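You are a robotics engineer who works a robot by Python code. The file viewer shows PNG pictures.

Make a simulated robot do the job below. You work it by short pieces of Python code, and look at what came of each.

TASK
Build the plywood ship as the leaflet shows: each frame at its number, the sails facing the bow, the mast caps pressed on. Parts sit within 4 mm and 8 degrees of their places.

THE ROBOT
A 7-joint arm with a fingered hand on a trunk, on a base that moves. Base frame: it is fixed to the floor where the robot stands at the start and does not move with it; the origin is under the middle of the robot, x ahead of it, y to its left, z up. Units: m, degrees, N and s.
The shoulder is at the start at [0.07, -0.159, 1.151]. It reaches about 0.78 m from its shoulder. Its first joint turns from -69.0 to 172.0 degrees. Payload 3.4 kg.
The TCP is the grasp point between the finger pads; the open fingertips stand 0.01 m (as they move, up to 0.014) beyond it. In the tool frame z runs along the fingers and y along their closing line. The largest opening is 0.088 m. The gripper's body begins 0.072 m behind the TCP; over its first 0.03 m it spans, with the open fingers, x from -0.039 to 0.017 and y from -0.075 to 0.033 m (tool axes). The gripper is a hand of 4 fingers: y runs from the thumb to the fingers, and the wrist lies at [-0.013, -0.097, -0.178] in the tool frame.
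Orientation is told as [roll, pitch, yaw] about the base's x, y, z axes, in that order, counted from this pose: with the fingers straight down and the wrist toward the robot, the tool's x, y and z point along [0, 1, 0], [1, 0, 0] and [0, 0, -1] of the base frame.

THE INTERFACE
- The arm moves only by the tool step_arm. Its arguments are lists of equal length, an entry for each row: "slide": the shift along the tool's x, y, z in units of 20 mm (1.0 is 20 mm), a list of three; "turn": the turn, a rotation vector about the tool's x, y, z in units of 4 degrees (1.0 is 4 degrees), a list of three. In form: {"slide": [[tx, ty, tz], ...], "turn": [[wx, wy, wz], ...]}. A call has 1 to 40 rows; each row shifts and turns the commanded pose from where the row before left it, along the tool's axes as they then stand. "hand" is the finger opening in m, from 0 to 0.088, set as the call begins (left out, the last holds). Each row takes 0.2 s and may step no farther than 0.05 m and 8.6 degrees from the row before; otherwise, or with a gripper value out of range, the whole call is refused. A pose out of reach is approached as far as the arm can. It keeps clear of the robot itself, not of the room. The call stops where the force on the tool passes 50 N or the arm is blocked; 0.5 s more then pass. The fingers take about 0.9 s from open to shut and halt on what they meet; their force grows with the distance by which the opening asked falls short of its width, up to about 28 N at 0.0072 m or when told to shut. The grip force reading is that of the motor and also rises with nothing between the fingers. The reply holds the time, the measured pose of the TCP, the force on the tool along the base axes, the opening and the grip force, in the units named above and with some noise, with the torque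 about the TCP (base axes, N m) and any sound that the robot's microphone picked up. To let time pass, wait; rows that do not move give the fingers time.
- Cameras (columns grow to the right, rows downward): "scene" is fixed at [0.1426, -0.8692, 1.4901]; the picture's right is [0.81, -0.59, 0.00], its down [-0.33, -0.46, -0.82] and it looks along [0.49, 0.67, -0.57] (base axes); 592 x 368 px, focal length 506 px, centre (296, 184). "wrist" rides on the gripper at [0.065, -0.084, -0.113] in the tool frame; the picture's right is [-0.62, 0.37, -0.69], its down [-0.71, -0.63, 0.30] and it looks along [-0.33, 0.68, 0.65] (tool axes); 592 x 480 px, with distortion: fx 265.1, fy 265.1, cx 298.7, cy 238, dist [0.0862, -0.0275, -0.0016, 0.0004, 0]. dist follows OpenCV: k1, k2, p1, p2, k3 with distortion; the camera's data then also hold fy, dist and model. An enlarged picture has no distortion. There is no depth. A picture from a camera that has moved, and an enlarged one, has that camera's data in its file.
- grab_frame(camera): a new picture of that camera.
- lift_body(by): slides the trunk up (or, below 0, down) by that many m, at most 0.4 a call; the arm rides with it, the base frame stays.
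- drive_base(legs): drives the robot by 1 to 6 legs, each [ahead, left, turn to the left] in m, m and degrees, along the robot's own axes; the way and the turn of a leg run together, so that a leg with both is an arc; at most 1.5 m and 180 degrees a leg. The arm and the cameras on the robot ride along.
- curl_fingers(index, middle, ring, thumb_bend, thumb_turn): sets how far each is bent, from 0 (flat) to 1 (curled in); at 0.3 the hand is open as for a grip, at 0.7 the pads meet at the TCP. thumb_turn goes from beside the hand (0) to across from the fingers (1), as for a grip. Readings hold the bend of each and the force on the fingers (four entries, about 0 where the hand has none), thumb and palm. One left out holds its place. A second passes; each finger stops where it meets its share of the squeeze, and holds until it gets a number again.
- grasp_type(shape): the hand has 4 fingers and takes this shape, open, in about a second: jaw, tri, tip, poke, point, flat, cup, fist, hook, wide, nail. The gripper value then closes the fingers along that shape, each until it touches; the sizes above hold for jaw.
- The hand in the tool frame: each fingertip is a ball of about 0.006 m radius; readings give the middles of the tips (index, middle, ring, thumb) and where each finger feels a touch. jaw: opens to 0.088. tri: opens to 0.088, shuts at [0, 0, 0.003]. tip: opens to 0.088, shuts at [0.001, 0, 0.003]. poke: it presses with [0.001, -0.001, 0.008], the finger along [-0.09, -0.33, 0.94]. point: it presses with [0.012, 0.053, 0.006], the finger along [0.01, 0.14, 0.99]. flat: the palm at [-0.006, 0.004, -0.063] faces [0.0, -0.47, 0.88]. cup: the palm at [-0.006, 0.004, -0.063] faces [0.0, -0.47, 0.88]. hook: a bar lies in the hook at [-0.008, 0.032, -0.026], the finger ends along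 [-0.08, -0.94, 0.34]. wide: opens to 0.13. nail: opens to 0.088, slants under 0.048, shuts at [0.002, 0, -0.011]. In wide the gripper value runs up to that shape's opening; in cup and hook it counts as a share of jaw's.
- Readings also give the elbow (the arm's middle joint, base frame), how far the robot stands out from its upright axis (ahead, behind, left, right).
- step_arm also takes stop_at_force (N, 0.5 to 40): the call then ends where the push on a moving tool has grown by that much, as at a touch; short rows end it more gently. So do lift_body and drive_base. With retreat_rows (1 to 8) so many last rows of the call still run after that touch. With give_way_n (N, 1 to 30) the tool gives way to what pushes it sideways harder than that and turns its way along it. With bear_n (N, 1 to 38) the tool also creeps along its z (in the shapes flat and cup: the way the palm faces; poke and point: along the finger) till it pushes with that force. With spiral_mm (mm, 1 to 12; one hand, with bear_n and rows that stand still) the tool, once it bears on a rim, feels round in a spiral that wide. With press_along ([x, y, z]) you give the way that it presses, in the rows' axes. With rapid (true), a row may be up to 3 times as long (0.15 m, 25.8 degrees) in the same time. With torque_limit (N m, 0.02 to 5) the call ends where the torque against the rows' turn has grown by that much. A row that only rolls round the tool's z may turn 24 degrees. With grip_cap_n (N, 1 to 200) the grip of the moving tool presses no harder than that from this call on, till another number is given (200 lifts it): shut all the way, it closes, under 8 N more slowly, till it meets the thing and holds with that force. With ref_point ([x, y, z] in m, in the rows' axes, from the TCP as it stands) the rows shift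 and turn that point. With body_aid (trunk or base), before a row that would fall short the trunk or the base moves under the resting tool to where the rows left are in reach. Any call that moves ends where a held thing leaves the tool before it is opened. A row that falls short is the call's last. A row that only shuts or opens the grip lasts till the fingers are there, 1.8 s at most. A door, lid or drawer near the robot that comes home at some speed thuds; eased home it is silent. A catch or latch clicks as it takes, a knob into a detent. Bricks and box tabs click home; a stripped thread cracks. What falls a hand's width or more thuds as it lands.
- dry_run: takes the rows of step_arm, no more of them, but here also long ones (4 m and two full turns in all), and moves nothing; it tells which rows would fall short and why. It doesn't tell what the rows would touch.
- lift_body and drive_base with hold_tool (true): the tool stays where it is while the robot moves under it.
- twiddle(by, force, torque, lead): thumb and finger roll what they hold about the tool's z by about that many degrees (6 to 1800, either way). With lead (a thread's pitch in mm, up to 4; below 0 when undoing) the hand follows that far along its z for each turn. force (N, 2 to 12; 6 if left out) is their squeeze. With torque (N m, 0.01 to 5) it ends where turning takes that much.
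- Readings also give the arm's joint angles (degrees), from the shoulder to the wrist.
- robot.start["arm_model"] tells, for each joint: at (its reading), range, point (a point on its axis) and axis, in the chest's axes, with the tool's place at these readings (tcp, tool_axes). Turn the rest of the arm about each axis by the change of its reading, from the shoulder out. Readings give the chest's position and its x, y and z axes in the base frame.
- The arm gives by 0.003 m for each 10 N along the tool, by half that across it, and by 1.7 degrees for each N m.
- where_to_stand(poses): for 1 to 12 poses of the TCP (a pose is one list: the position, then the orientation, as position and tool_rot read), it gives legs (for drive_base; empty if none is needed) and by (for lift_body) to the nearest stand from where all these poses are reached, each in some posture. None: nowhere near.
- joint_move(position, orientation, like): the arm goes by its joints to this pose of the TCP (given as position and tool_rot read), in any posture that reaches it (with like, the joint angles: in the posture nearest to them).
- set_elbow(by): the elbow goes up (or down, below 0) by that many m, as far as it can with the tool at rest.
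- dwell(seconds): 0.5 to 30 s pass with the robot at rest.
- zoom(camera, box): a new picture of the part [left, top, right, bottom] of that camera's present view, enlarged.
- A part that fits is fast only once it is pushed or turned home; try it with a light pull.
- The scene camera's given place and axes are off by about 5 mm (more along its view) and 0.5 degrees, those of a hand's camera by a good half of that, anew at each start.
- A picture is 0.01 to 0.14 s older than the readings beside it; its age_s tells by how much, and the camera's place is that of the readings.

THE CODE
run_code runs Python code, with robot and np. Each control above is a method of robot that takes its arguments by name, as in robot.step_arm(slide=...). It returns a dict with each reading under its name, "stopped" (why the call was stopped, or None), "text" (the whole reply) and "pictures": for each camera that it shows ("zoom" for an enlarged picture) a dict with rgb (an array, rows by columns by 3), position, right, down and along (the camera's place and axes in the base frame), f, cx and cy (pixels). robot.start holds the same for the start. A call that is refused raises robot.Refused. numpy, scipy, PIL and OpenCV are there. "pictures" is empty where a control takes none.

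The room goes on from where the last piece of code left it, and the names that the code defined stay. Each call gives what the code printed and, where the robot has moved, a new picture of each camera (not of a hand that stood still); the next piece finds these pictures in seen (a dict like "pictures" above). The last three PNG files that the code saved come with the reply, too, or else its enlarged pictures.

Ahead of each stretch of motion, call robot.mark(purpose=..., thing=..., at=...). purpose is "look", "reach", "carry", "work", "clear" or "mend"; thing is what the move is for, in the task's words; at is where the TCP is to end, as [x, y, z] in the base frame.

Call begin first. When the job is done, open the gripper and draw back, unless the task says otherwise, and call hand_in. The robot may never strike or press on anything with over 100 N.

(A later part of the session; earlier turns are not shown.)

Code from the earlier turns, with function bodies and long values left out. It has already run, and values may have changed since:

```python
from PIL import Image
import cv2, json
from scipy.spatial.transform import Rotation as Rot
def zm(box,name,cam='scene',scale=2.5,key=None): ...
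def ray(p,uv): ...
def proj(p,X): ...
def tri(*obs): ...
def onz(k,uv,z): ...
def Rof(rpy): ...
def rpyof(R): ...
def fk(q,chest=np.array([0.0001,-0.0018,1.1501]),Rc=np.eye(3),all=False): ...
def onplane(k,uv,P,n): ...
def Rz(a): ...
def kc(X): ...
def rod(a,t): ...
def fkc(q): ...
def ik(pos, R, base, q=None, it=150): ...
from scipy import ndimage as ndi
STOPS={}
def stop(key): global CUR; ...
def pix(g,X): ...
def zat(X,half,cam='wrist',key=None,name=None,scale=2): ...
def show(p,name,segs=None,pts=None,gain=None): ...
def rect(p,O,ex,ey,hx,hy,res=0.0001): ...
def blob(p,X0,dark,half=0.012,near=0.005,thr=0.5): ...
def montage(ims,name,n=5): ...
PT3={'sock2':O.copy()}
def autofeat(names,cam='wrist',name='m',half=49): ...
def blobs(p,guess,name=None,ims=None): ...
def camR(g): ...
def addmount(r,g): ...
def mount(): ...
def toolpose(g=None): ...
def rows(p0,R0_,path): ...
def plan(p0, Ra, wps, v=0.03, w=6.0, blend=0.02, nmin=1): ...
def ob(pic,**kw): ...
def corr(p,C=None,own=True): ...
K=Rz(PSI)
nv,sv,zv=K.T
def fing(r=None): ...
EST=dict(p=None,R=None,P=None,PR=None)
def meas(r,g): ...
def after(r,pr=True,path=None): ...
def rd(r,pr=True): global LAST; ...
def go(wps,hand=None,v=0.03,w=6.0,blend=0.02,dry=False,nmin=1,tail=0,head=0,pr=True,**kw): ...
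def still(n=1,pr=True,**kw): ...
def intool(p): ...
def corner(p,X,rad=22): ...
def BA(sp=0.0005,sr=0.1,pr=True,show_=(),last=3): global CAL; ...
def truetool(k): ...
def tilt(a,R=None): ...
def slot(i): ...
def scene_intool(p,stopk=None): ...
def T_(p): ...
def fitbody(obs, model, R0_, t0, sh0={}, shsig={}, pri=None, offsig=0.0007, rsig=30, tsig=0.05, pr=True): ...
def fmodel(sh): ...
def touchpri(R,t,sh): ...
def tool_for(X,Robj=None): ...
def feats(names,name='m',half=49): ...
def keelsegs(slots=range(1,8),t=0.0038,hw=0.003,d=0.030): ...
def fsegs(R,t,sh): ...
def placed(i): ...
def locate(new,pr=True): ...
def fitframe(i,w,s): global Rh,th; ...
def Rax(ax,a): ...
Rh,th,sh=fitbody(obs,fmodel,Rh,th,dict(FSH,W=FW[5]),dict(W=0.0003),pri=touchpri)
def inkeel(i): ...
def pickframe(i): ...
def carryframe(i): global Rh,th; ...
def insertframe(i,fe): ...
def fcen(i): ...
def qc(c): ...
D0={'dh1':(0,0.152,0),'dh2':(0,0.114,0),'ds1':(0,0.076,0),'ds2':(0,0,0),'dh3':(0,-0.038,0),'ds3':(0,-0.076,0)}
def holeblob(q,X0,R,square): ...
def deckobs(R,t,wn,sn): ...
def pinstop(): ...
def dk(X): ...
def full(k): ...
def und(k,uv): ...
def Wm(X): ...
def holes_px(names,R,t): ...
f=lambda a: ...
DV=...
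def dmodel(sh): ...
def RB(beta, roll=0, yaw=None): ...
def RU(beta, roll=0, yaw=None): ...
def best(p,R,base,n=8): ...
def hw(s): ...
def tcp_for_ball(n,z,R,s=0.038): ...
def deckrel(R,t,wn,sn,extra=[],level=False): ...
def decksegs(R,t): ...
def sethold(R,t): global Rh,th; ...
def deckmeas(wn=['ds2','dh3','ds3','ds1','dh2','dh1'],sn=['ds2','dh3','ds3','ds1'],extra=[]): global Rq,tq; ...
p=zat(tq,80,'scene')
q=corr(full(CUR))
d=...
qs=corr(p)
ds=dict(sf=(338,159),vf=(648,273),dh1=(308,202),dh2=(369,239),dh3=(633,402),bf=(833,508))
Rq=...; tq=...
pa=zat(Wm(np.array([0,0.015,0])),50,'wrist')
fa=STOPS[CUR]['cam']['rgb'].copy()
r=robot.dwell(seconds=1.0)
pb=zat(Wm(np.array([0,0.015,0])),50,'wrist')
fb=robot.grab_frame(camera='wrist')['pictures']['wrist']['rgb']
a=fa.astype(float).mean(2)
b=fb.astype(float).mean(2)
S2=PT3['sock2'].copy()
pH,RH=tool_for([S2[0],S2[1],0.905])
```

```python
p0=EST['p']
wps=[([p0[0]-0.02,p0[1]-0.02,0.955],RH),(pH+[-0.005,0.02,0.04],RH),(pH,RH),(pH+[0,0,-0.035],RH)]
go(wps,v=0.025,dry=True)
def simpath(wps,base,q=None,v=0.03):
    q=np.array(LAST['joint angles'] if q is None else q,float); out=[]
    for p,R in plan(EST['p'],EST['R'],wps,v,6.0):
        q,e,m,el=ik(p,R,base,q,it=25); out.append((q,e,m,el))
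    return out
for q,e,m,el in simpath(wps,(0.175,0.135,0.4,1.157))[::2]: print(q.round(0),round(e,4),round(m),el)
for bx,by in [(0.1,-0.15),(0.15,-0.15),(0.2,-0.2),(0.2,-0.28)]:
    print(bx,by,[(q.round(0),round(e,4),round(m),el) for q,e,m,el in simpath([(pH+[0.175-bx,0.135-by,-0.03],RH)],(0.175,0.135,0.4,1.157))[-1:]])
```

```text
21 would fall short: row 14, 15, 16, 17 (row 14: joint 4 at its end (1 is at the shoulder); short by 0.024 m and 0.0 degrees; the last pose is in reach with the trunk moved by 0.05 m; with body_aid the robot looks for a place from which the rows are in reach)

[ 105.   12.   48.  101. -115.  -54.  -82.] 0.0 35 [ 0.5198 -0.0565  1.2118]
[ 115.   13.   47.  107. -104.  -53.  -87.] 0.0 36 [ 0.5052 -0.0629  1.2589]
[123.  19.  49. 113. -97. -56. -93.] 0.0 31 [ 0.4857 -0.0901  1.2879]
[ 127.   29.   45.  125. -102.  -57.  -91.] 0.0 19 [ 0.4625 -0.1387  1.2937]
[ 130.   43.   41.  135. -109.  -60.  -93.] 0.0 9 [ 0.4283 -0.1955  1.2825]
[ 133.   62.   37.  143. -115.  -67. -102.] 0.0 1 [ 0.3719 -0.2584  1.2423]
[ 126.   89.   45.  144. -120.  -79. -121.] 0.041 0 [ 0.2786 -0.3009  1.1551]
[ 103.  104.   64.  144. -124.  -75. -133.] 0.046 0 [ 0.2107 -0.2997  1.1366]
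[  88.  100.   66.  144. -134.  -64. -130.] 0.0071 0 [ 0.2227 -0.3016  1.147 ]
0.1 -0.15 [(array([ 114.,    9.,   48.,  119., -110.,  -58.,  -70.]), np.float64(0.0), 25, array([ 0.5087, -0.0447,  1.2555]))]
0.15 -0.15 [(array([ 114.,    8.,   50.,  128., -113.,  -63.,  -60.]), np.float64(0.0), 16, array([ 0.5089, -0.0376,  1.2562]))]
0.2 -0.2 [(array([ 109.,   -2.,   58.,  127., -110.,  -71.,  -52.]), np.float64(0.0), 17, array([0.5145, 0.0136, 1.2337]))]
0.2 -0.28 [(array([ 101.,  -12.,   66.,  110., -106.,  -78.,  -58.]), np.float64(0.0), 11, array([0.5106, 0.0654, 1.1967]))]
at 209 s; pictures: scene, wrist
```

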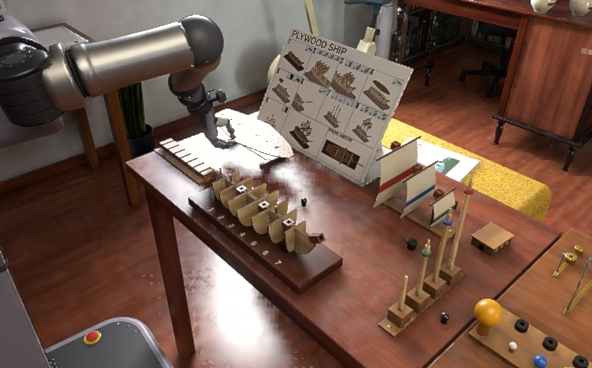

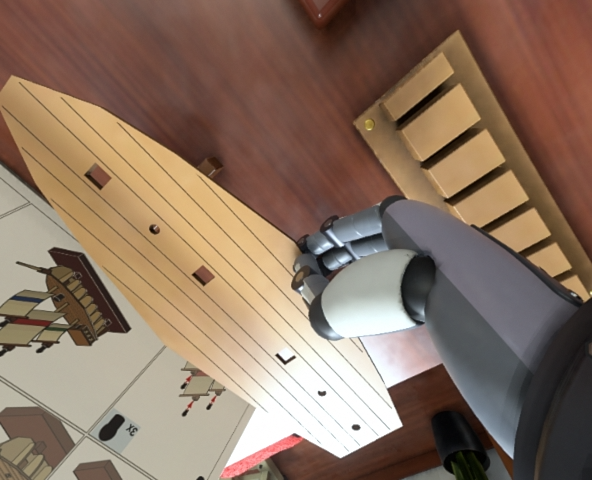

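```python
bx,by=0.13,-0.13
pA=pH+[0.175-bx,0.135-by,0]; pA[2]=0.955; print(pA)
robot.mark(purpose='carry',thing='deck',at=[round(pH[0],4),round(pH[1],4),0.955])
p0=EST['p']
go([([p0[0]-0.03,p0[1]-0.004,0.92],RH),(pA,RH)],v=0.018,w=3,blend=0.03); fing()
def drive(x,y,h=0.0):
    X,Y,H=LAST['robot x, y, heading']; d=Rz(-H)@np.array([x-X,y-Y,0])
    r=after(robot.drive_base(legs=[[float(d[0]),float(d[1]),float(h-H) if h is not None else 0.0]])); print(r['robot x, y, heading']); return r
if LAST['finger forces'][4]>7:
    drive(bx,by,None); fing()
```

```text
[0.5829 0.1258 0.955 ]
t 211.5 stop:  | F [-0.1, -0.4, -0.9] M [0.01, 0.0, -0.01] w 0.0028 gf 10.8 ff [6.8, 4.4, 0.1, 0.0, 10.3, 0.0] q [119, 22, 61, 130, -102, -71, -76]
   extra {'touch': [[0.0063, 0.0183, -0.0035], [-0.0085, 0.0142, 0.002], None, [-0.0003, 0.0145, -0.0056]]}
    w81 est [0.5837 0.1263 0.9553] [  13.07   59.01 -165.32] inn [1.5 0.9 0.5]
   tips [[0.0046, 0.02, 0.0045], [-0.0095, 0.0176, 0.0035], [-0.0231, 0.0472, 0.0003], [0.0046, 0.012, -0.012]] ff [6.8, 4.4, 0.1, 0.0, 10.3, 0.0] {'touch': [[0.0063, 0.0183, -0.0035], [-0.0085, 0.0142, 0.002], None, [-0.0003, 0.0145, -0.0056]]}
t 213.8 stop:  | F [-0.5, 0.4, -0.4] M [-0.02, 0.03, -0.02] w 0.0028 gf 10.9 ff [6.8, 4.3, 0.1, 0.0, 10.2, 0.0] q [119, 22, 61, 130, -102, -71, -76]
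   extra {'touch': [[0.006, 0.0187, -0.0031], [-0.0095, 0.0142, 0.002], None, [-0.0002, 0.0154, -0.0045]]}
    w82 est [ 0.5387 -0.1419  0.9555] [  13.15   59.01 -165.28] inn [0. 0. 0.]
[0.128, -0.1281, 0.3]
   tips [[0.0046, 0.02, 0.0045], [-0.0095, 0.0176, 0.0035], [-0.0231, 0.0472, 0.0003], [0.0046, 0.012, -0.012]] ff [6.8, 4.3, 0.1, 0.0, 10.2, 0.0] {'touch': [[0.006, 0.0187, -0.0031], [-0.0095, 0.0142, 0.002], None, [-0.0002, 0.0154, -0.0045]]}
at 214 s; pictures: scene, wrist
```

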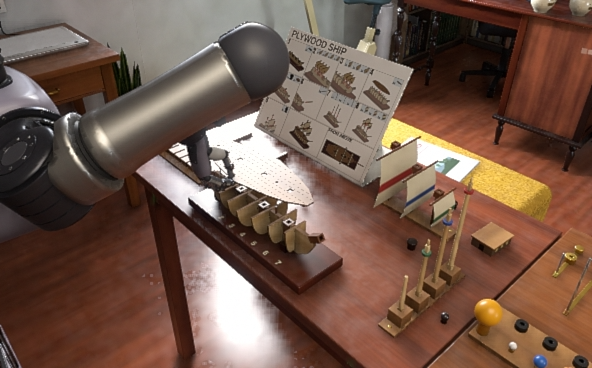

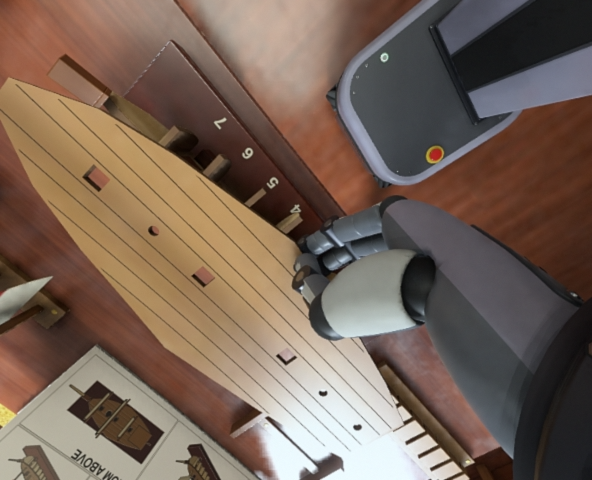

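```python
pinstop(); new=feats(['n5','n6','n7'],'m0'); locate(new)
def deckfull(wn=['ds2','dh3','ds3','ds1','dh2','dh1'],sn=['dh3','ds2','ds3','ds1','dh2','dh1'],extra=[]):
    global Rq,tq
    Rq,tq=deckrel(EST['R']@Rh,Wm(th),wn,sn,extra=extra)
    rep()
def rep():
    print('rot (n,s,z)',np.degrees(Rot.from_matrix(K.T@Rq).as_rotvec()).round(2),tq)
    for h,pg in(('dh1','peg1t'),('dh2','peg2t'),('dh3','peg3t')): print(h,(1000*K.T@(Rq@(np.array(D0[h])+[0,0,-0.004])+tq-PT3[pg])).round(2))
    for t in LAST['fingertips']: print('  tip',(1000*Rq.T@(Wm(np.array(t))-tq)).round(1),end='')
    print()
deckfull()
p=zat(tq+[0,0,-0.02],70,'scene'); show(corr(p),'z1',decksegs(Rq,tq))
q=corr(full(CUR)); q['scale']=1
q2=dict(q);q2['scale']=2
show(q,'z2',decksegs(Rq,tq))
```

```text
n5 [-0.4 -0. ]; n6 [-0.4  0. ]; n7 [-0.5  0.1]; 
locate d [0.33 0.01 0.18] rot [-0.01 -0.02  0.01] res [0.1 0.1 0.2]
fit t [ 581.46 -173.21  944.01] sd [0.92 1.22 1.43] drot [-0.17 -0.02  0.65] sd [ 3.1  29.84  0.21] off [-0.2  0.3  0.3] {} rms 0.16 max 0.3
rot (n,s,z) [-0.31 -0.    0.54] [ 0.5815 -0.1732  0.944 ]
dh1 [-0.27 -2.45 53.34]
dh2 [ 0.29 -2.3  53.52]
dh3 [ 2.22 -2.17 54.35]
  tip [-45.3  29.2  -7. ]  tip [-44.3  43.5  -6. ]  tip [-61.4  55.2 -31.3]  tip [-55.4  31.4   8.1]
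at 214 s; pictures: m.png, z1.png, z2.png
```

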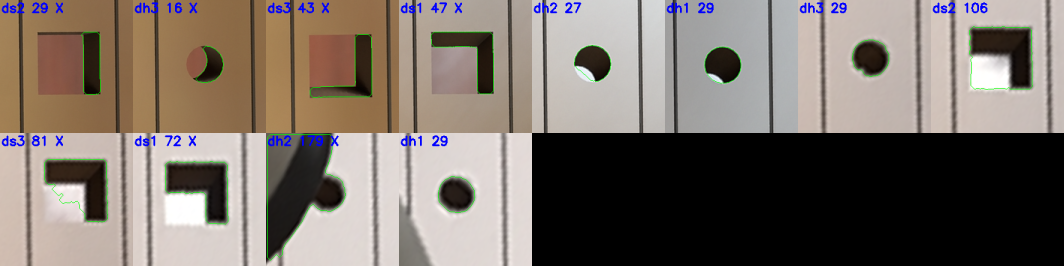

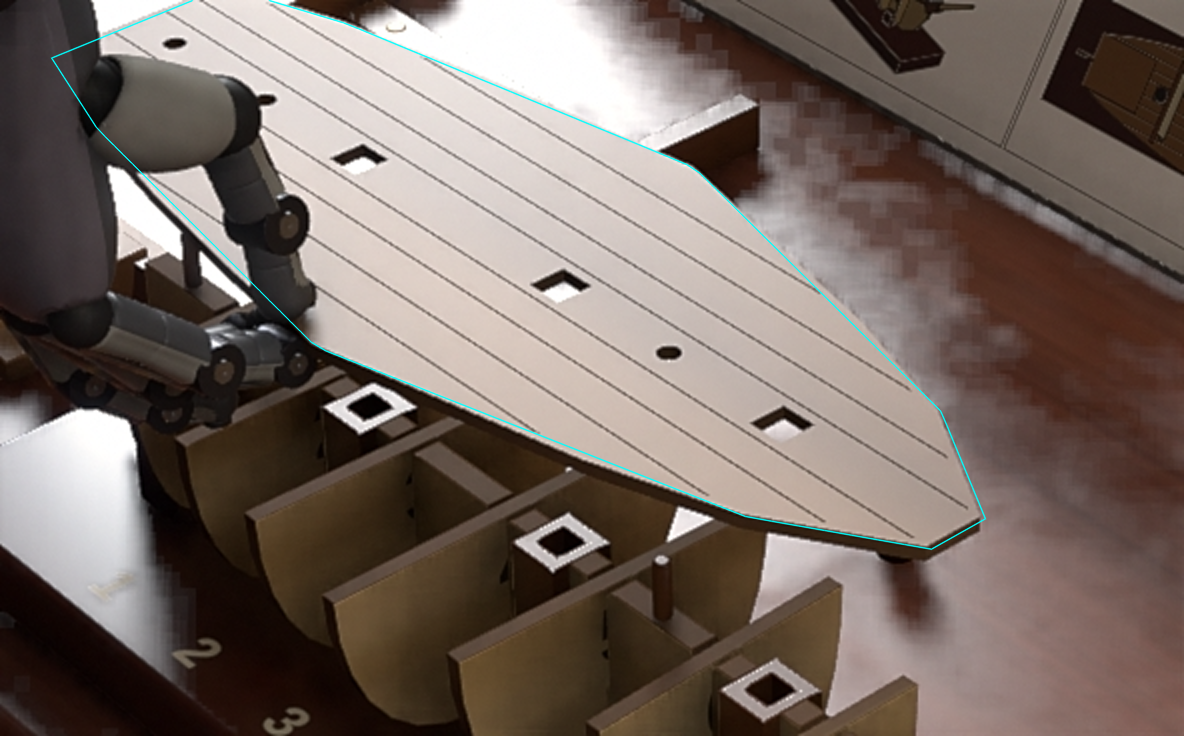

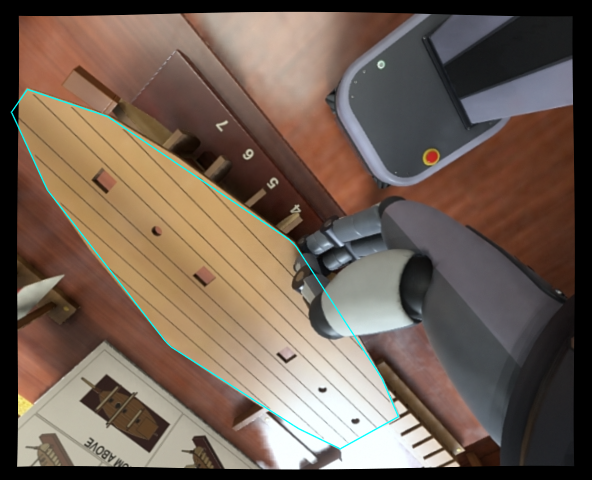

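```python
def rimfit(q,X0,R,pts,nrm,half=0.011,res=0.0001,rng_=0.004,sig=1.2):
    # pts,nrm: outline (m) and normals in the plane (R[:,0],R[:,1]); returns world centre, score, picture
    im,X=rect(q,X0,R[:,0],R[:,1],half,half,res); g=cv2.GaussianBlur(im.astype(np.float32),(0,0),sig)
    gy,gx=np.gradient(g,axis=(0,1)); H,W=g.shape[:2]
    A=np.stack([X[0,1]-X[0,0],X[1,0]-X[0,0]],1); Ai=np.linalg.pinv(A); c0=Ai@(X0-X[0,0])
    P=(Ai@(R[:,:2]@pts.T)).T+c0; N=(Ai@(R[:,:2]@nrm.T)).T; N/=np.linalg.norm(N,axis=1)[:,None]
    k=int(rng_/res); S=np.zeros((2*k+1,2*k+1)); dy,dx=np.mgrid[-k:k+1,-k:k+1].astype(np.float32)
    for (u,v),(a,b) in zip(P,N):
        G=np.linalg.norm(gx*a+gy*b,axis=2).astype(np.float32); S+=np.sqrt(cv2.remap(G,dx+np.float32(u),dy+np.float32(v),cv2.INTER_LINEAR)+0.2)
    S=ndi.gaussian_filter(S,0.7); i,j=np.unravel_index(S.argmax(),S.shape); d=np.array([j-k,i-k],float)
    if 0<i<2*k and 0<j<2*k: d+=[0.5*(S[i,j-1]-S[i,j+1])/(S[i,j-1]-2*S[i,j]+S[i,j+1]),0.5*(S[i-1,j]-S[i+1,j])/(S[i-1,j]-2*S[i,j]+S[i+1,j])]
    out=im.copy()
    for u,v in P+d: cv2.circle(out,(int(round(u)),int(round(v))),1,(0,255,0),-1)
    return X0+A@d,S.max()/len(P),out
def circ(r,n=40): a=np.linspace(0,2*np.pi,n,endpoint=False); N=np.c_[np.cos(a),np.sin(a)]; return N*r,N
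def sqr(a,b=None,n=10):
    b=b or a; P=[];N=[]
    for u in np.linspace(-.85,.85,n):
        P+=[(a,u*b),(-a,u*b),(u*a,b),(u*a,-b)];N+=[(1,0),(-1,0),(0,1),(0,-1)]
    return np.array(P),np.array(N,float)
def deckobs(R,t,wn,sn):
    obs=[];ims=[]
    for cam,names in(('wrist',wn),('scene',sn)):
        for n in names:
            X=R@np.array(D0[n])+t; p=zat(X,49,cam)
            if p is None: continue
            q=corr(p); C,sc,out=rimfit(q,X,R,*(sqr(0.0051) if n[1]=='s' else circ(0.00305)))
            cv2.putText(out,'%s %.1f'%(n,sc),(2,20),0,0.7,(0,0,255),2); ims.append(cv2.resize(out,None,fx=0.75,fy=0.75,interpolation=cv2.INTER_AREA))
            obs.append((q,cam=='scene',{n:proj(q,C)}))
    montage(ims,'m',6); return obs
qs=corr(p)
sethold(Rq,tq)
deckfull(sn=['dh3','ds2','ds3','ds1','dh1'],extra=[(qs,True,dict(vf=np.array([694.,164]),vn=np.array([316.,346])))])
p2=zat(Rq@np.array(DV['vf'])+tq,49,'wrist'); show(corr(p2),'z1',pts=[Rq@np.array(DV['vf'])+tq])
p2=zat(Rq@np.array(DV['vn'])+tq,49,'wrist'); show(corr(p2),'z2',pts=[Rq@np.array(DV['vn'])+tq])
```

```text
in hand th [32.2 -7.  42.8] rv [ 93.54 -92.16  59.62]
fit t [ 579.55 -174.24  944.92] sd [0.11 0.07 0.14] drot [ 0.01 -0.65 -0.59] sd [0.08 0.36 0.06] off [ 0.5 -0.4  0.7] {} rms 3.28 max 7.9
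rot (n,s,z) [-0.36 -0.65 -0.04] [ 0.5796 -0.1742  0.9449]
dh1 [-0.66 -3.28 54.11]
dh2 [-0.5  -3.13 54.32]
dh3 [-0.13 -3.   55.3 ]
  tip [-43.7  29.6  -7.4]  tip [-42.8  43.9  -6.4]  tip [-60.3  55.4 -31.5]  tip [-53.7  31.7   7.8]
at 214 s; pictures: m.png, z1.png, z2.png
```

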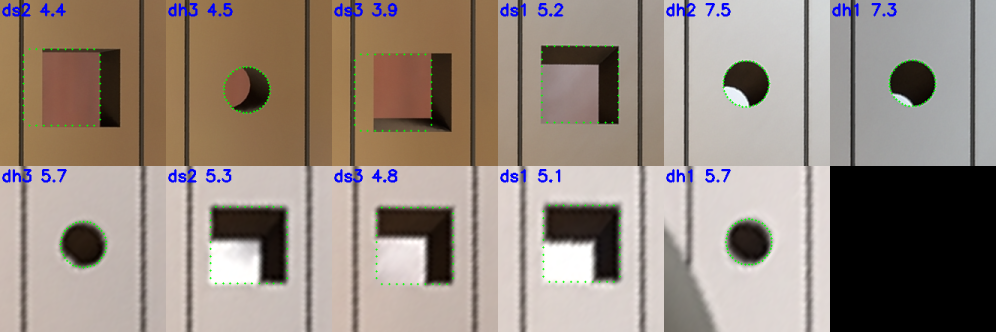

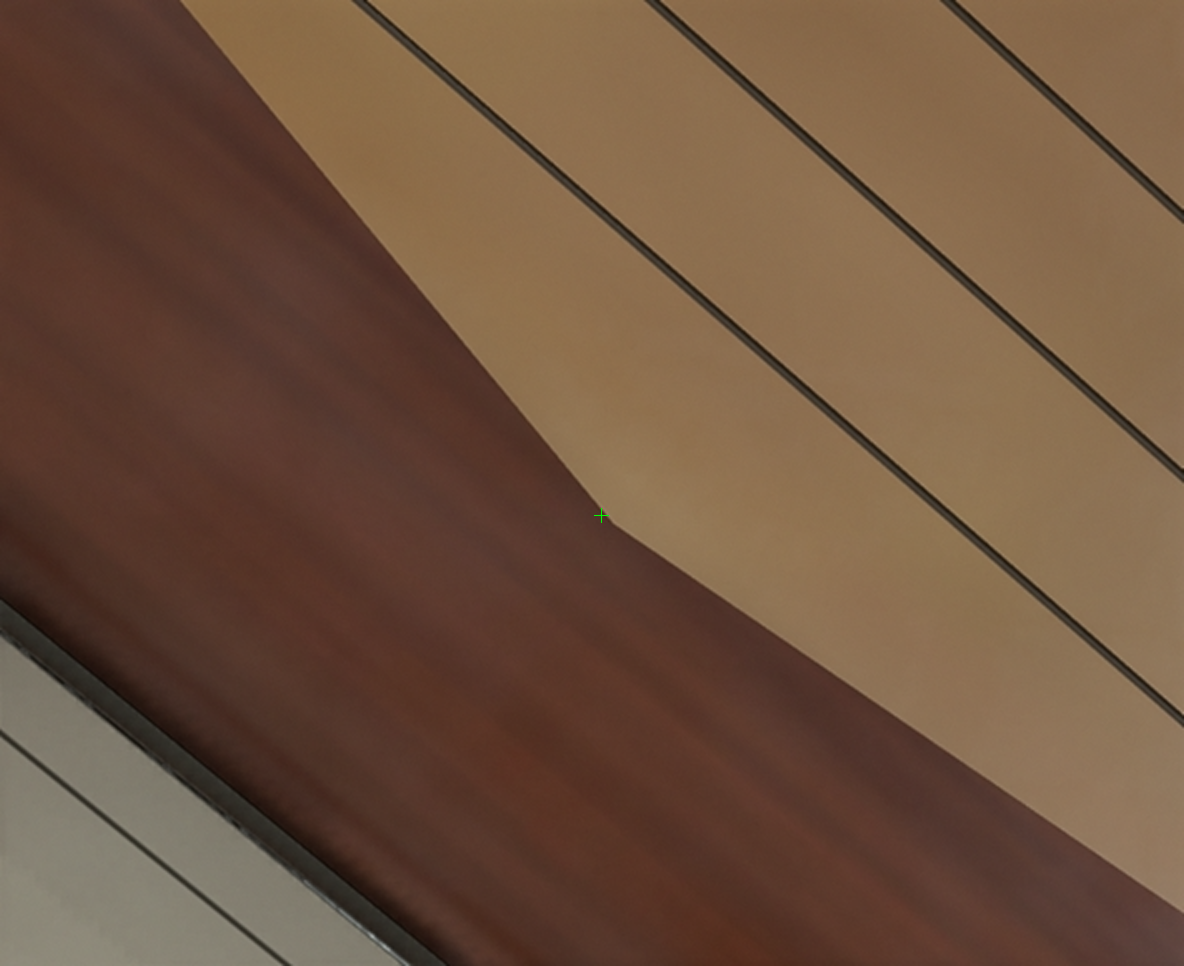

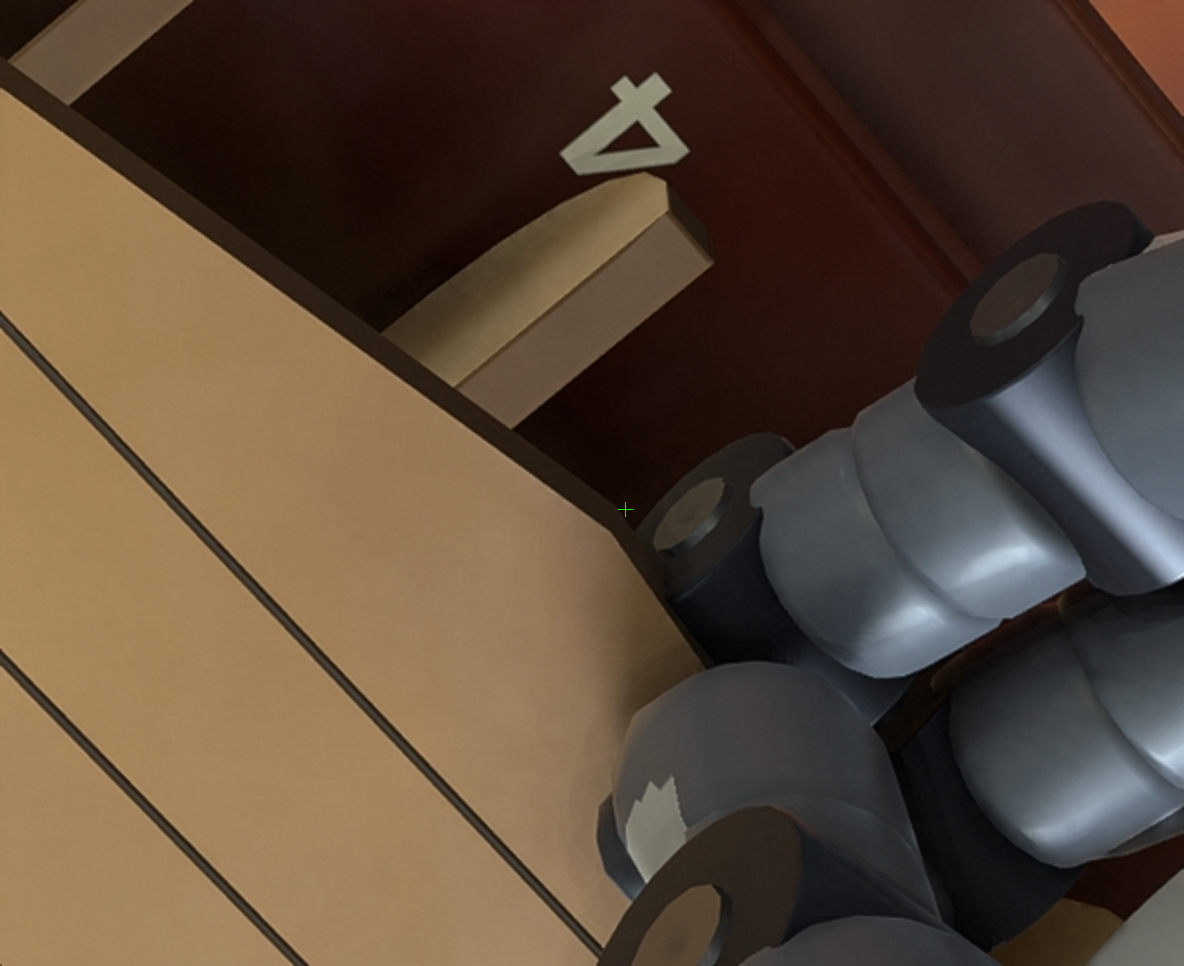

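```python
qvn=corr(p2); qvf=corr(zat(Rq@np.array(DV['vf'])+tq,49,'wrist'))
def rimfit(q,X0,R,pts,nrm,half=0.011,res=0.0001,rng_=0.004,sig=1.2,off=5):
    im,X=rect(q,X0,R[:,0],R[:,1],half,half,res); g=cv2.GaussianBlur(im.astype(np.float32),(0,0),sig)
    gy,gx=np.gradient(g,axis=(0,1)); H,W=g.shape[:2]
    bg=np.median(np.concatenate([g[:12].reshape(-1,3),g[-12:].reshape(-1,3),g[:,:12].reshape(-1,3),g[:,-12:].reshape(-1,3)]),0)
    Dm=np.clip(np.linalg.norm(g-bg,axis=2)/(0.12*np.linalg.norm(bg)),0,1).astype(np.float32)
    A=np.stack([X[0,1]-X[0,0],X[1,0]-X[0,0]],1); Ai=np.linalg.pinv(A); c0=Ai@(X0-X[0,0])
    P=(Ai@(R[:,:2]@pts.T)).T+c0; N=(Ai@(R[:,:2]@nrm.T)).T; N/=np.linalg.norm(N,axis=1)[:,None]
    k=int(rng_/res); S=np.zeros((2*k+1,2*k+1)); dy,dx=np.mgrid[-k:k+1,-k:k+1].astype(np.float32)
    rm=lambda G,u,v: cv2.remap(G,dx+np.float32(u),dy+np.float32(v),cv2.INTER_LINEAR)
    for (u,v),(a,b) in zip(P,N):
        G=np.linalg.norm(gx*a+gy*b,axis=2).astype(np.float32); S+=np.sqrt(rm(G,u,v)+0.2)+2*(rm(Dm,u-2*off*a,v-2*off*b)-rm(Dm,u+off*a,v+off*b))
    S=ndi.gaussian_filter(S,0.7); i,j=np.unravel_index(S.argmax(),S.shape); d=np.array([j-k,i-k],float)
    if 0<i<2*k and 0<j<2*k: d+=[0.5*(S[i,j-1]-S[i,j+1])/(S[i,j-1]-2*S[i,j]+S[i,j+1]),0.5*(S[i-1,j]-S[i+1,j])/(S[i-1,j]-2*S[i,j]+S[i+1,j])]
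    out=im.copy()
    for u,v in P+d: cv2.circle(out,(int(round(u)),int(round(v))),1,(0,255,0),-1)
    return X0+A@d,S.max()/len(P),out
sethold(Rq,tq)
deckfull(sn=['dh3','ds2','ds3','ds1','dh1'],extra=[(qs,True,dict(vf=np.array([694.,164]),vn=np.array([316.,346]))),(qvn,False,dict(vn=np.array([614.,531]))),(qvf,False,dict(vf=np.array([614.,524])))])
```

```text
in hand th [33.2 -6.7 40.7] rv [ 94.38 -92.02  58.83]
fit t [ 580.55 -173.88  945.12] sd [0.09 0.06 0.12] drot [-0.28  0.98  0.37] sd [0.06 0.15 0.05] off [-0.1 -0.3  0.2] {} rms 1.03 max 2.5
rot (n,s,z) [-0.54  0.35  0.33] [ 0.5805 -0.1739  0.9451]
dh1 [-0.71 -3.04 53.84]
dh2 [-0.29 -2.89 54.17]
dh3 [ 1.08 -2.76 55.63]
  tip [-44.4  29.7  -8.3]  tip [-43.4  43.9  -7.2]  tip [-60.4  55.7 -32.6]  tip [-54.6  31.8   6.8]
at 214 s; pictures: m.png
```

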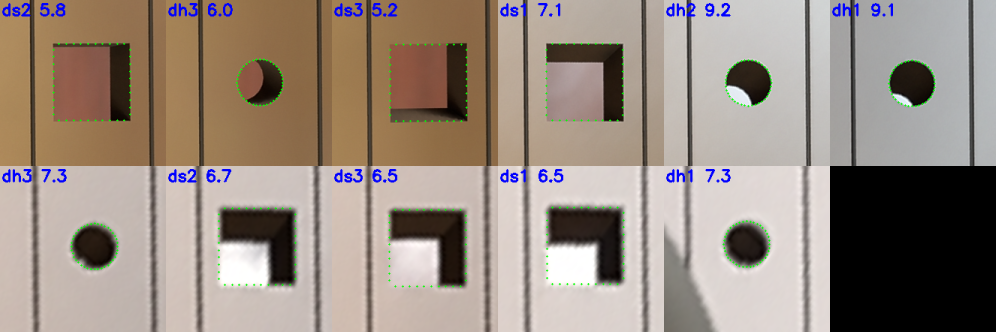

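```python
sethold(Rq,tq)
PG=np.array([PT3[k] for k in('peg1t','peg2t','peg3t')]); HS=np.array([0.152,0.114,-0.038])
dirv=np.polyfit(HS,PG,1); psiD=np.degrees(np.arctan2(-dirv[0][0],dirv[0][1])); KD=Rz(psiD); cD=PG.mean(0)-KD[:,1]*HS.mean(); print(psiD,cD)
pT,RT=tool_for([cD[0],cD[1],0.893],KD)
robot.mark(purpose='carry',thing='deck',at=(pT+[0,0,-0.0185]).round(4).tolist())
go([(pT+[0,0,0.02]-nv*0.001,RT),(pT,RT)],v=0.012,w=2,blend=0.01); fing()
pinstop(); new=feats(['n5','n6','n7'],'m0'); locate(new)
deckfull(sn=['dh3','ds2','ds3','ds1','dh1'])
p=zat(tq+[0,0,-0.0],70,'scene'); show(corr(p),'z1',decksegs(Rq,tq))
```

```text
in hand th [32.9 -7.4 41.5] rv [ 93.25 -91.79  59.52]
5.501798934042762 [ 0.5795 -0.1711  0.8859]
t 215.7 stop:  | F [0.1, -0.1, -0.4] M [0.01, 0.02, -0.01] w 0.0028 gf 11.1 ff [6.8, 4.5, 0.0, 0.1, 10.3, 0.0] q [112, 18, 55, 128, -112, -68, -70]
   extra {'touch': [[0.0066, 0.0192, -0.0029], [-0.0086, 0.0147, 0.0013], None, [-0.0002, 0.0146, -0.004]]}
    w83 est [ 0.5382 -0.139   0.9037] [  12.29   59.4  -166.6 ] inn [-0.1 -0.7  0. ]
   tips [[0.0046, 0.02, 0.0045], [-0.0095, 0.0176, 0.0035], [-0.0231, 0.0472, 0.0003], [0.0046, 0.012, -0.012]] ff [6.8, 4.5, 0.0, 0.1, 10.3, 0.0] {'touch': [[0.0066, 0.0192, -0.0029], [-0.0086, 0.0147, 0.0013], None, [-0.0002, 0.0146, -0.004]]}
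n5 [-0.6  0.6]; n6 [-0.7  0.8]; n7 [-0.7  0.9]; 
locate d [ 0.45 -0.56  0.58] rot [-0.05 -0.02  0.02] res [0.3 0.1 0.4]
fit t [ 580.09 -172.03  893.55] sd [0.11 0.07 0.14] drot [0.11 0.01 0.15] sd [ 2.89 29.86  0.06] off [-0.1  0.1  0.2] {} rms 0.18 max 0.5
rot (n,s,z) [ 0.02  0.03 -0.09] [ 0.5801 -0.172   0.8936]
dh1 [ 0.17 -1.11  3.76]
dh2 [ 0.31 -0.96  3.72]
dh3 [ 0.55 -0.84  3.68]
  tip [-44.5  29.9  -8.3]  tip [-43.5  44.2  -7.3]  tip [-60.5  55.9 -32.6]  tip [-54.7  32.1   6.8]
at 216 s; pictures: scene, wrist, m0.png, m.png, z1.png
```

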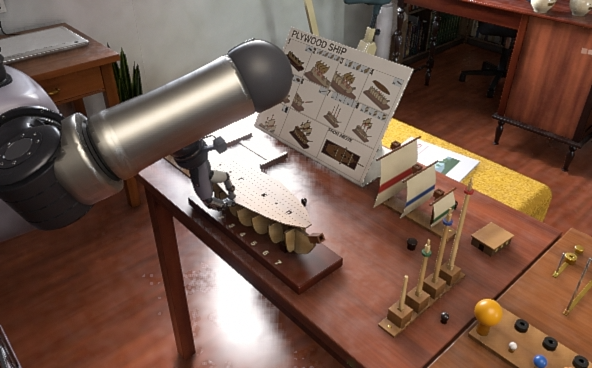

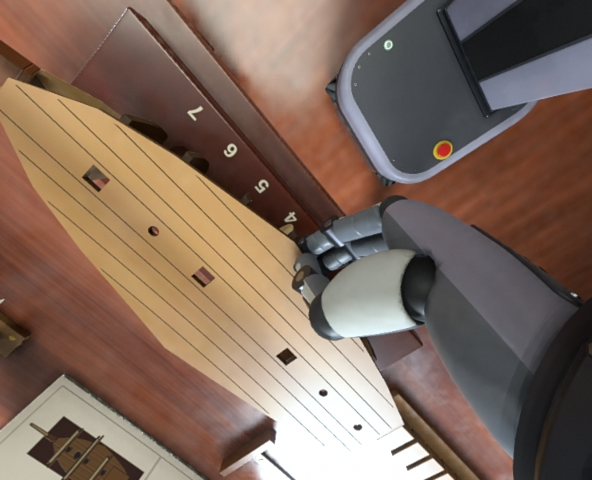

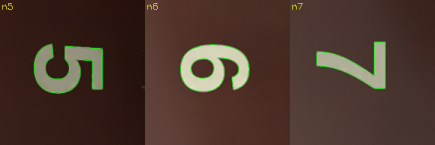

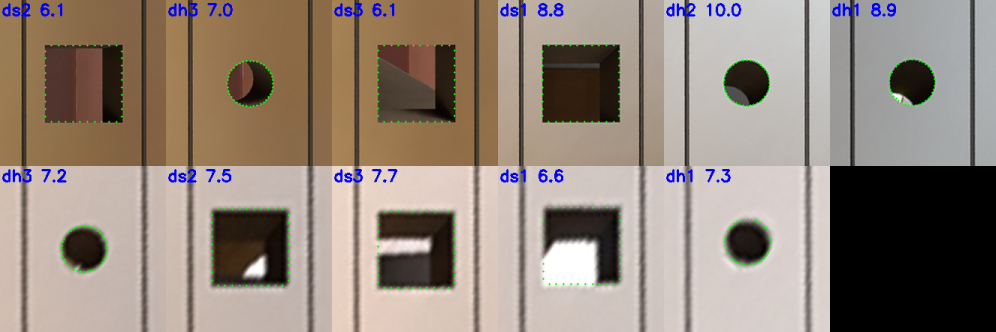

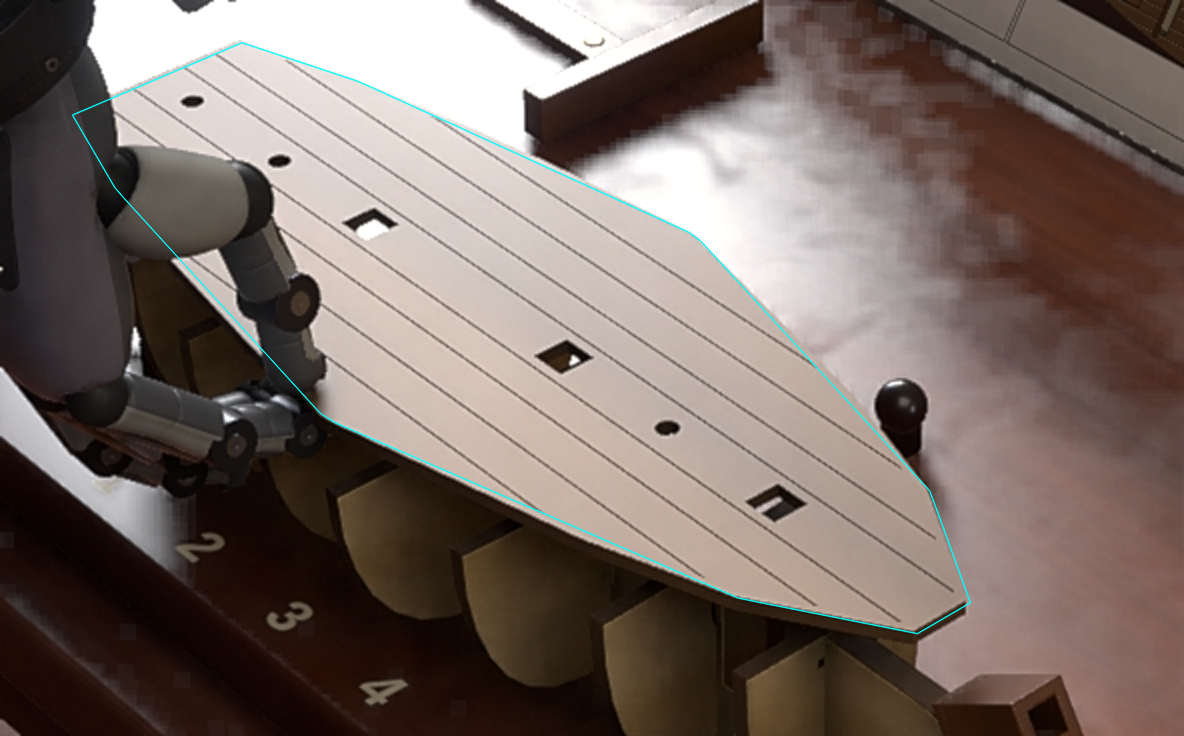

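```python
sethold(Rq,tq)
pT,RT=tool_for([cD[0],cD[1],0.8915],KD)
go([(pT,RT),(pT+[0,0,-0.0055],RT)],v=0.002,w=1,blend=0.001); fing()
pinstop(); new=feats(['n5','n6','n7'],None); locate(new)
deckfull(sn=['dh3','ds2','ds3','ds1','dh2','dh1'])
p=zat(tq+[0,0,-0.0],70,'scene'); show(corr(p),'z1',decksegs(Rq,tq))
```

```text
in hand th [33.  -7.4 41.7] rv [ 93.23 -91.9   59.7 ]
t 217.2 stop:  | F [0.0, -0.8, 0.0] M [0.01, -0.04, -0.01] w 0.0031 gf 10.7 ff [7.5, 3.5, 0.0, 0.0, 10.5, 0.1] q [111, 17, 55, 128, -114, -68, -69]
   extra {'touch': [[0.0064, 0.0221, -0.0069], [-0.0089, 0.0139, 0.0019], None, [0.0006, 0.015, -0.0053]]}
    w84 est [ 0.538  -0.1385  0.8966] [  12.45   59.42 -166.53] inn [-0.6  0.8 -0.8]
   tips [[0.0046, 0.02, 0.0045], [-0.0098, 0.0173, 0.0042], [-0.0231, 0.0472, 0.0003], [0.0046, 0.012, -0.012]] ff [7.5, 3.5, 0.0, 0.0, 10.5, 0.1] {'touch': [[0.0064, 0.0221, -0.0069], [-0.0089, 0.0139, 0.0019], None, [0.0006, 0.015, -0.0053]]}
n5 [ 0.1 -0.7]; n6 [-0.  -0.7]; n7 [-0.2 -0.6]; 
locate d [-0.03  0.65  0.1 ] rot [ 0.01 -0.    0.03] res [0.6 0.1 0.5]
fit t [ 578.74 -170.9   889.56] sd [0.11 0.07 0.14] drot [ 0.06  0.01 -0.45] sd [ 2.78 29.87  0.06] off [-0.1  0.2 -0.2] {} rms 1.13 max 2.9
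rot (n,s,z) [ 0.06  0.01 -0.61] [ 0.5787 -0.1709  0.8896]
dh1 [ 0.31  0.15 -0.13]
dh2 [ 0.1   0.3  -0.19]
dh3 [-1.02  0.43 -0.33]
  tip [-44.   30.1 -11.9]  tip [-42.3  44.6 -11. ]  tip [-60.2  55.9 -36.3]  tip [-54.2  32.2   3.2]
at 217 s; pictures: scene, wrist, m.png, z1.png
```

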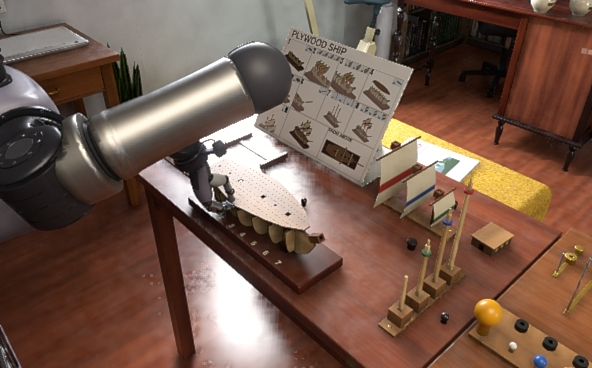

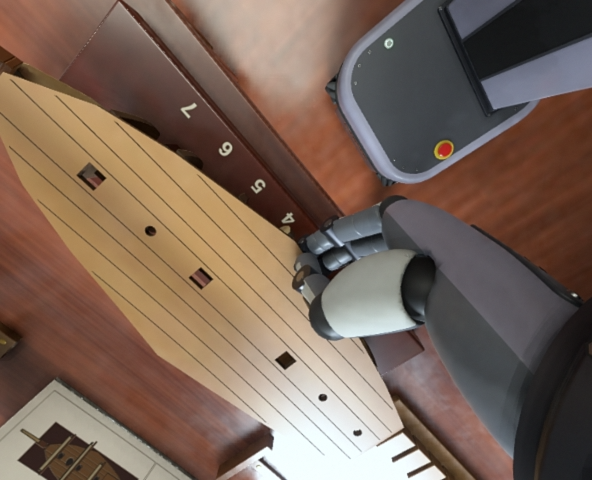

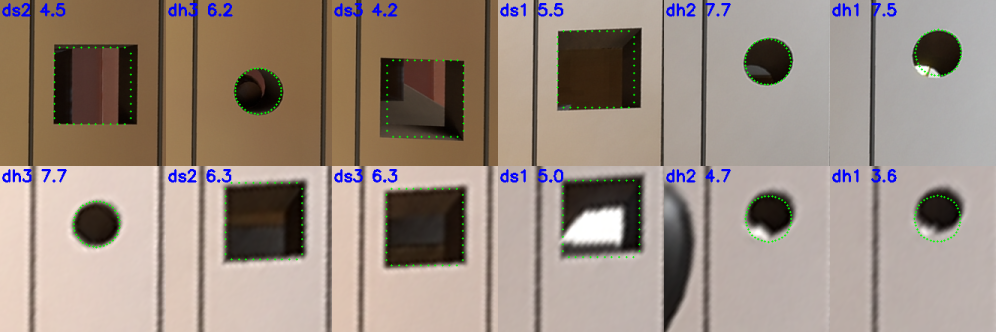

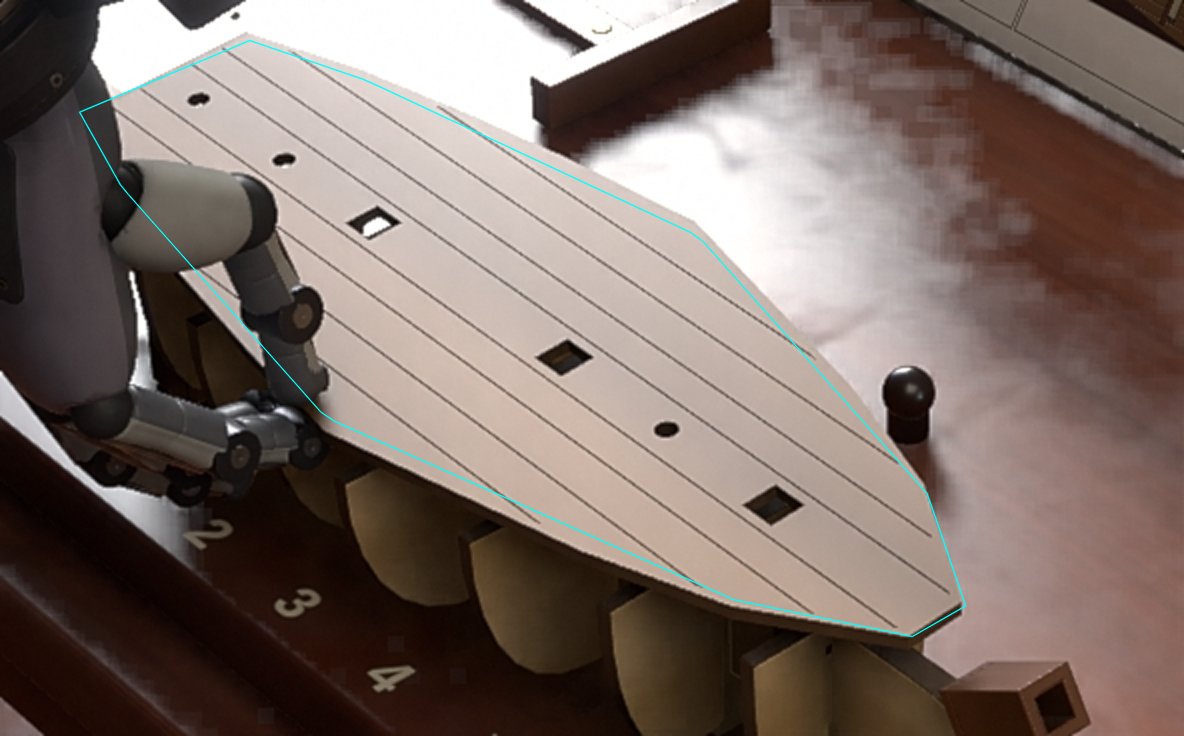

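```python
qs=corr(p)
Rq0=Rax(sv,-4.2)@Rq
ex=[(qs,True,dict(vf=np.array([693.,220]),sf=np.array([245.,33])))]
Rq,tq=deckrel(Rq0,tq,['ds2','dh3','ds3','ds1','dh2','dh1'],['dh3','ds2','ds3','ds1','dh2','dh1'],extra=ex); rep()
Rq,tq=deckrel(Rq,tq,['ds2','dh3','ds3','ds1','dh2','dh1'],['dh3','ds2','ds3','ds1','dh2','dh1'],extra=ex); rep()
def ring3(C,r,R=K,n=24): P=[C+R@np.array([r*np.cos(a),r*np.sin(a),0]) for a in np.linspace(0,2*np.pi,n+1)]; return list(zip(P,P[1:]))
def crop(q,X,half,out=380,segs=None,gain=None):
    s=q['scale']; c=proj(q,X); a=q['rgb']
    if gain: a=(255*(a/255.)**gain).astype(np.uint8)
    px=half*q['f']/((X-q['position'])@q['along']); k=out/(2*px)
    M=np.array([[k,0,out/2-0.5-k*(c[0]/s-0.5)],[0,k,out/2-0.5-k*(c[1]/s-0.5)]]); im=cv2.warpAffine(a,M,(out,out),flags=cv2.INTER_CUBIC)
    for A,B in segs or []:
        A=M@np.r_[proj(q,A)/s-0.5,1];B=M@np.r_[proj(q,B)/s-0.5,1]; cv2.line(im,tuple((A*16).astype(int)),tuple((B*16).astype(int)),(0,255,255),1,cv2.LINE_AA,4)
    return im
ims=[]
for cam in('wrist','scene'):
    for pg in PG:
        q=corr(zat(pg,49,cam)); ims.append(crop(q,pg+[0,0,0.003],0.008,segs=ring3(pg,0.0024)[::2],gain=0.5))
montage(ims,'z1',3)
```

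```text
fit t [ 578.78 -170.94  889.53] sd [0.11 0.07 0.13] drot [ 0.08 -0.7  -0.02] sd [0.08 0.55 0.06] off [-0.4  0.2  0.2] {} rms 0.48 max 1.5
rot (n,s,z) [ 0.09 -4.89 -0.62] [ 0.5788 -0.1709  0.8895]
dh1 [0.71 0.1  0.  ]
dh2 [ 0.5   0.25 -0.1 ]
dh3 [-0.65  0.38 -0.39]
  tip [-44.9  30.1  -8.1]  tip [-43.1  44.6  -7.3]  tip [-63.1  55.9 -31. ]  tip [-53.8  32.2   7.8]
fit t [ 578.79 -170.95  889.52] sd [0.11 0.07 0.13] drot [0.   0.01 0.  ] sd [0.08 0.55 0.06] off [-0.4  0.2  0.2] {} rms 0.48 max 1.5
rot (n,s,z) [ 0.09 -4.88 -0.62] [ 0.5788 -0.1709  0.8895]
dh1 [0.71 0.1  0.  ]
dh2 [ 0.5   0.25 -0.1 ]
dh3 [-0.65  0.38 -0.4 ]
  tip [-44.9  30.1  -8.1]  tip [-43.1  44.6  -7.4]  tip [-63.1  55.9 -31. ]  tip [-53.8  32.2   7.8]
at 217 s; pictures: m.png, z1.png
```

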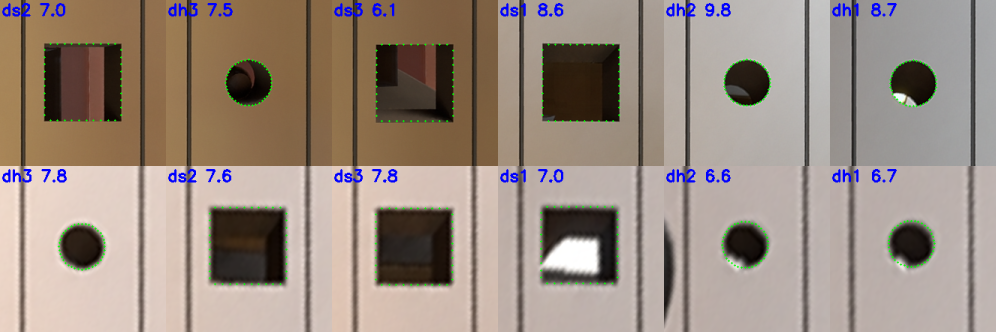

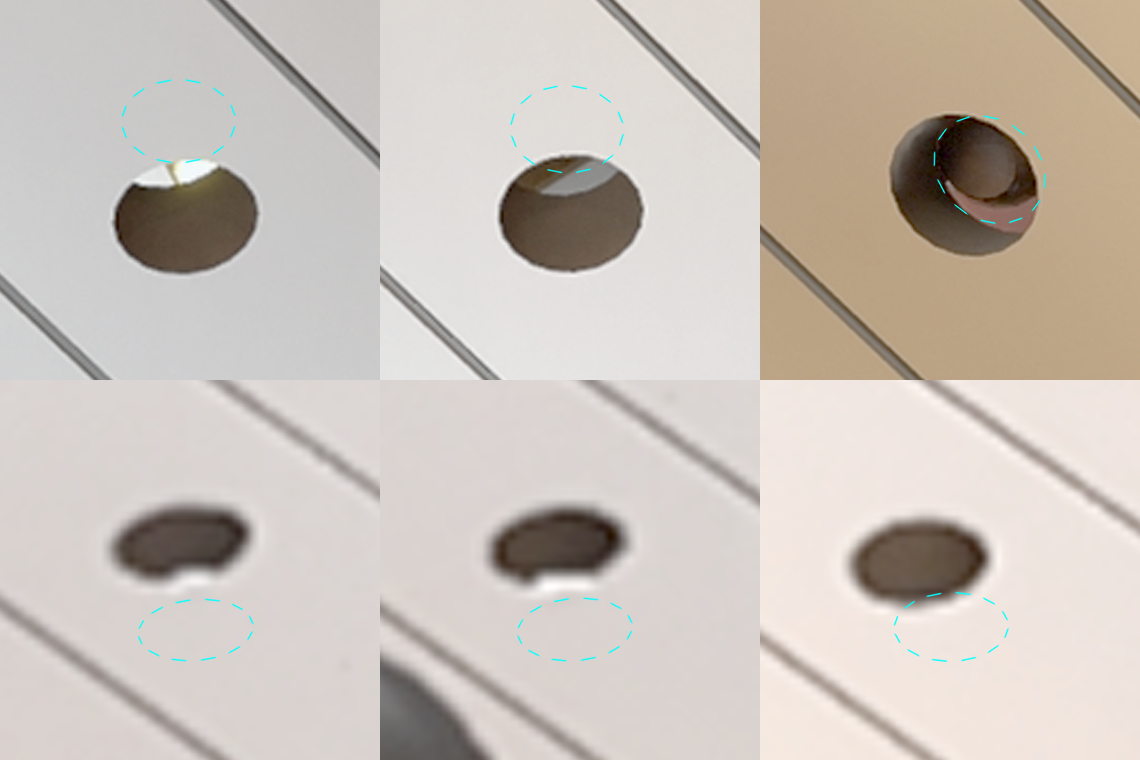

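```python
Cp=tq+Rq[:,1]*0.045
def turnabout(C,axis,deg,shift=0): 
    D=Rax(axis,deg); return C+D@(EST['p']-C)+shift, D@EST['R']
w1=turnabout(Cp,[0,0,1],0.7,-sv*0.0004)
go([w1],v=0.001,w=0.25,nmin=3); fing()
def deckcheck(sn=['dh3','ds2','ds3','ds1','dh2','dh1']):
    global Rq,tq
    pinstop(); new=feats(['n5','n6','n7'],None); locate(new)
    wn=['ds2','dh3','ds3','ds1','dh2','dh1']
    for it in range(2):
        Rq,tq=deckrel(Rq,tq,wn,sn)
        # roll from the grip point
        g=Wm(np.array([0.0046,0.02,0.0045])); l=Rq.T@(g-tq); Rq=Rax(Rq[:,1],np.degrees((l[2]+0.0082)/0.0445))@Rq
    rep()
    p=zat(tq,70,'scene'); show(corr(p),'z1',decksegs(Rq,tq))
deckcheck()
```

```text
t 218.2 stop:  | F [0.1, -1.4, -0.4] M [0.02, 0.02, 0.01] w 0.0031 gf 10.5 ff [7.4, 3.8, 0.1, 0.0, 10.4, 0.0] q [111, 18, 54, 128, -114, -68, -69]
   extra {'touch': [[0.0072, 0.0217, -0.0071], [-0.0095, 0.0146, 0.0027], None, [-0.0005, 0.016, -0.0048]]}
    w85 est [ 0.538  -0.1386  0.8965] [  12.39   59.42 -165.9 ] inn [-1.1  0.7 -1.3]
   tips [[0.0046, 0.02, 0.0045], [-0.0098, 0.0173, 0.0042], [-0.0231, 0.0472, 0.0003], [0.0046, 0.012, -0.012]] ff [7.4, 3.8, 0.1, 0.0, 10.4, 0.0] {'touch': [[0.0072, 0.0217, -0.0071], [-0.0095, 0.0146, 0.0027], None, [-0.0005, 0.016, -0.0048]]}
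n5 [ 0.9 -0.8]; n6 [ 0.9 -0.8]; n7 [ 1.  -0.8]; 
locate d [-0.75  0.67 -0.23] rot [ 0.03  0.02 -0.04] res [0.2 0.1 0.2]
fit t [ 578.2  -170.88  889.46] sd [0.11 0.07 0.14] drot [-0.08 -0.01  0.19] sd [ 2.71 29.88  0.07] off [-0.  -0.1  0.1] {} rms 0.31 max 0.7
fit t [ 578.22 -170.88  889.44] sd [0.11 0.07 0.14] drot [0.01 0.   0.01] sd [ 2.76 29.87  0.06] off [-0.  -0.   0.1] {} rms 0.28 max 0.7
rot (n,s,z) [ 0.03 -5.09 -0.41] [ 0.5782 -0.1709  0.8894]
dh1 [-0.37  0.23 -0.27]
dh2 [-0.45  0.38 -0.32]
dh3 [-1.06  0.5  -0.43]
  tip [-44.9  30.1  -8.2]  tip [-43.3  44.6  -7.4]  tip [-63.4  55.8 -31. ]  tip [-53.8  32.1   7.7]
at 218 s; pictures: scene, wrist, m.png, z1.png
```

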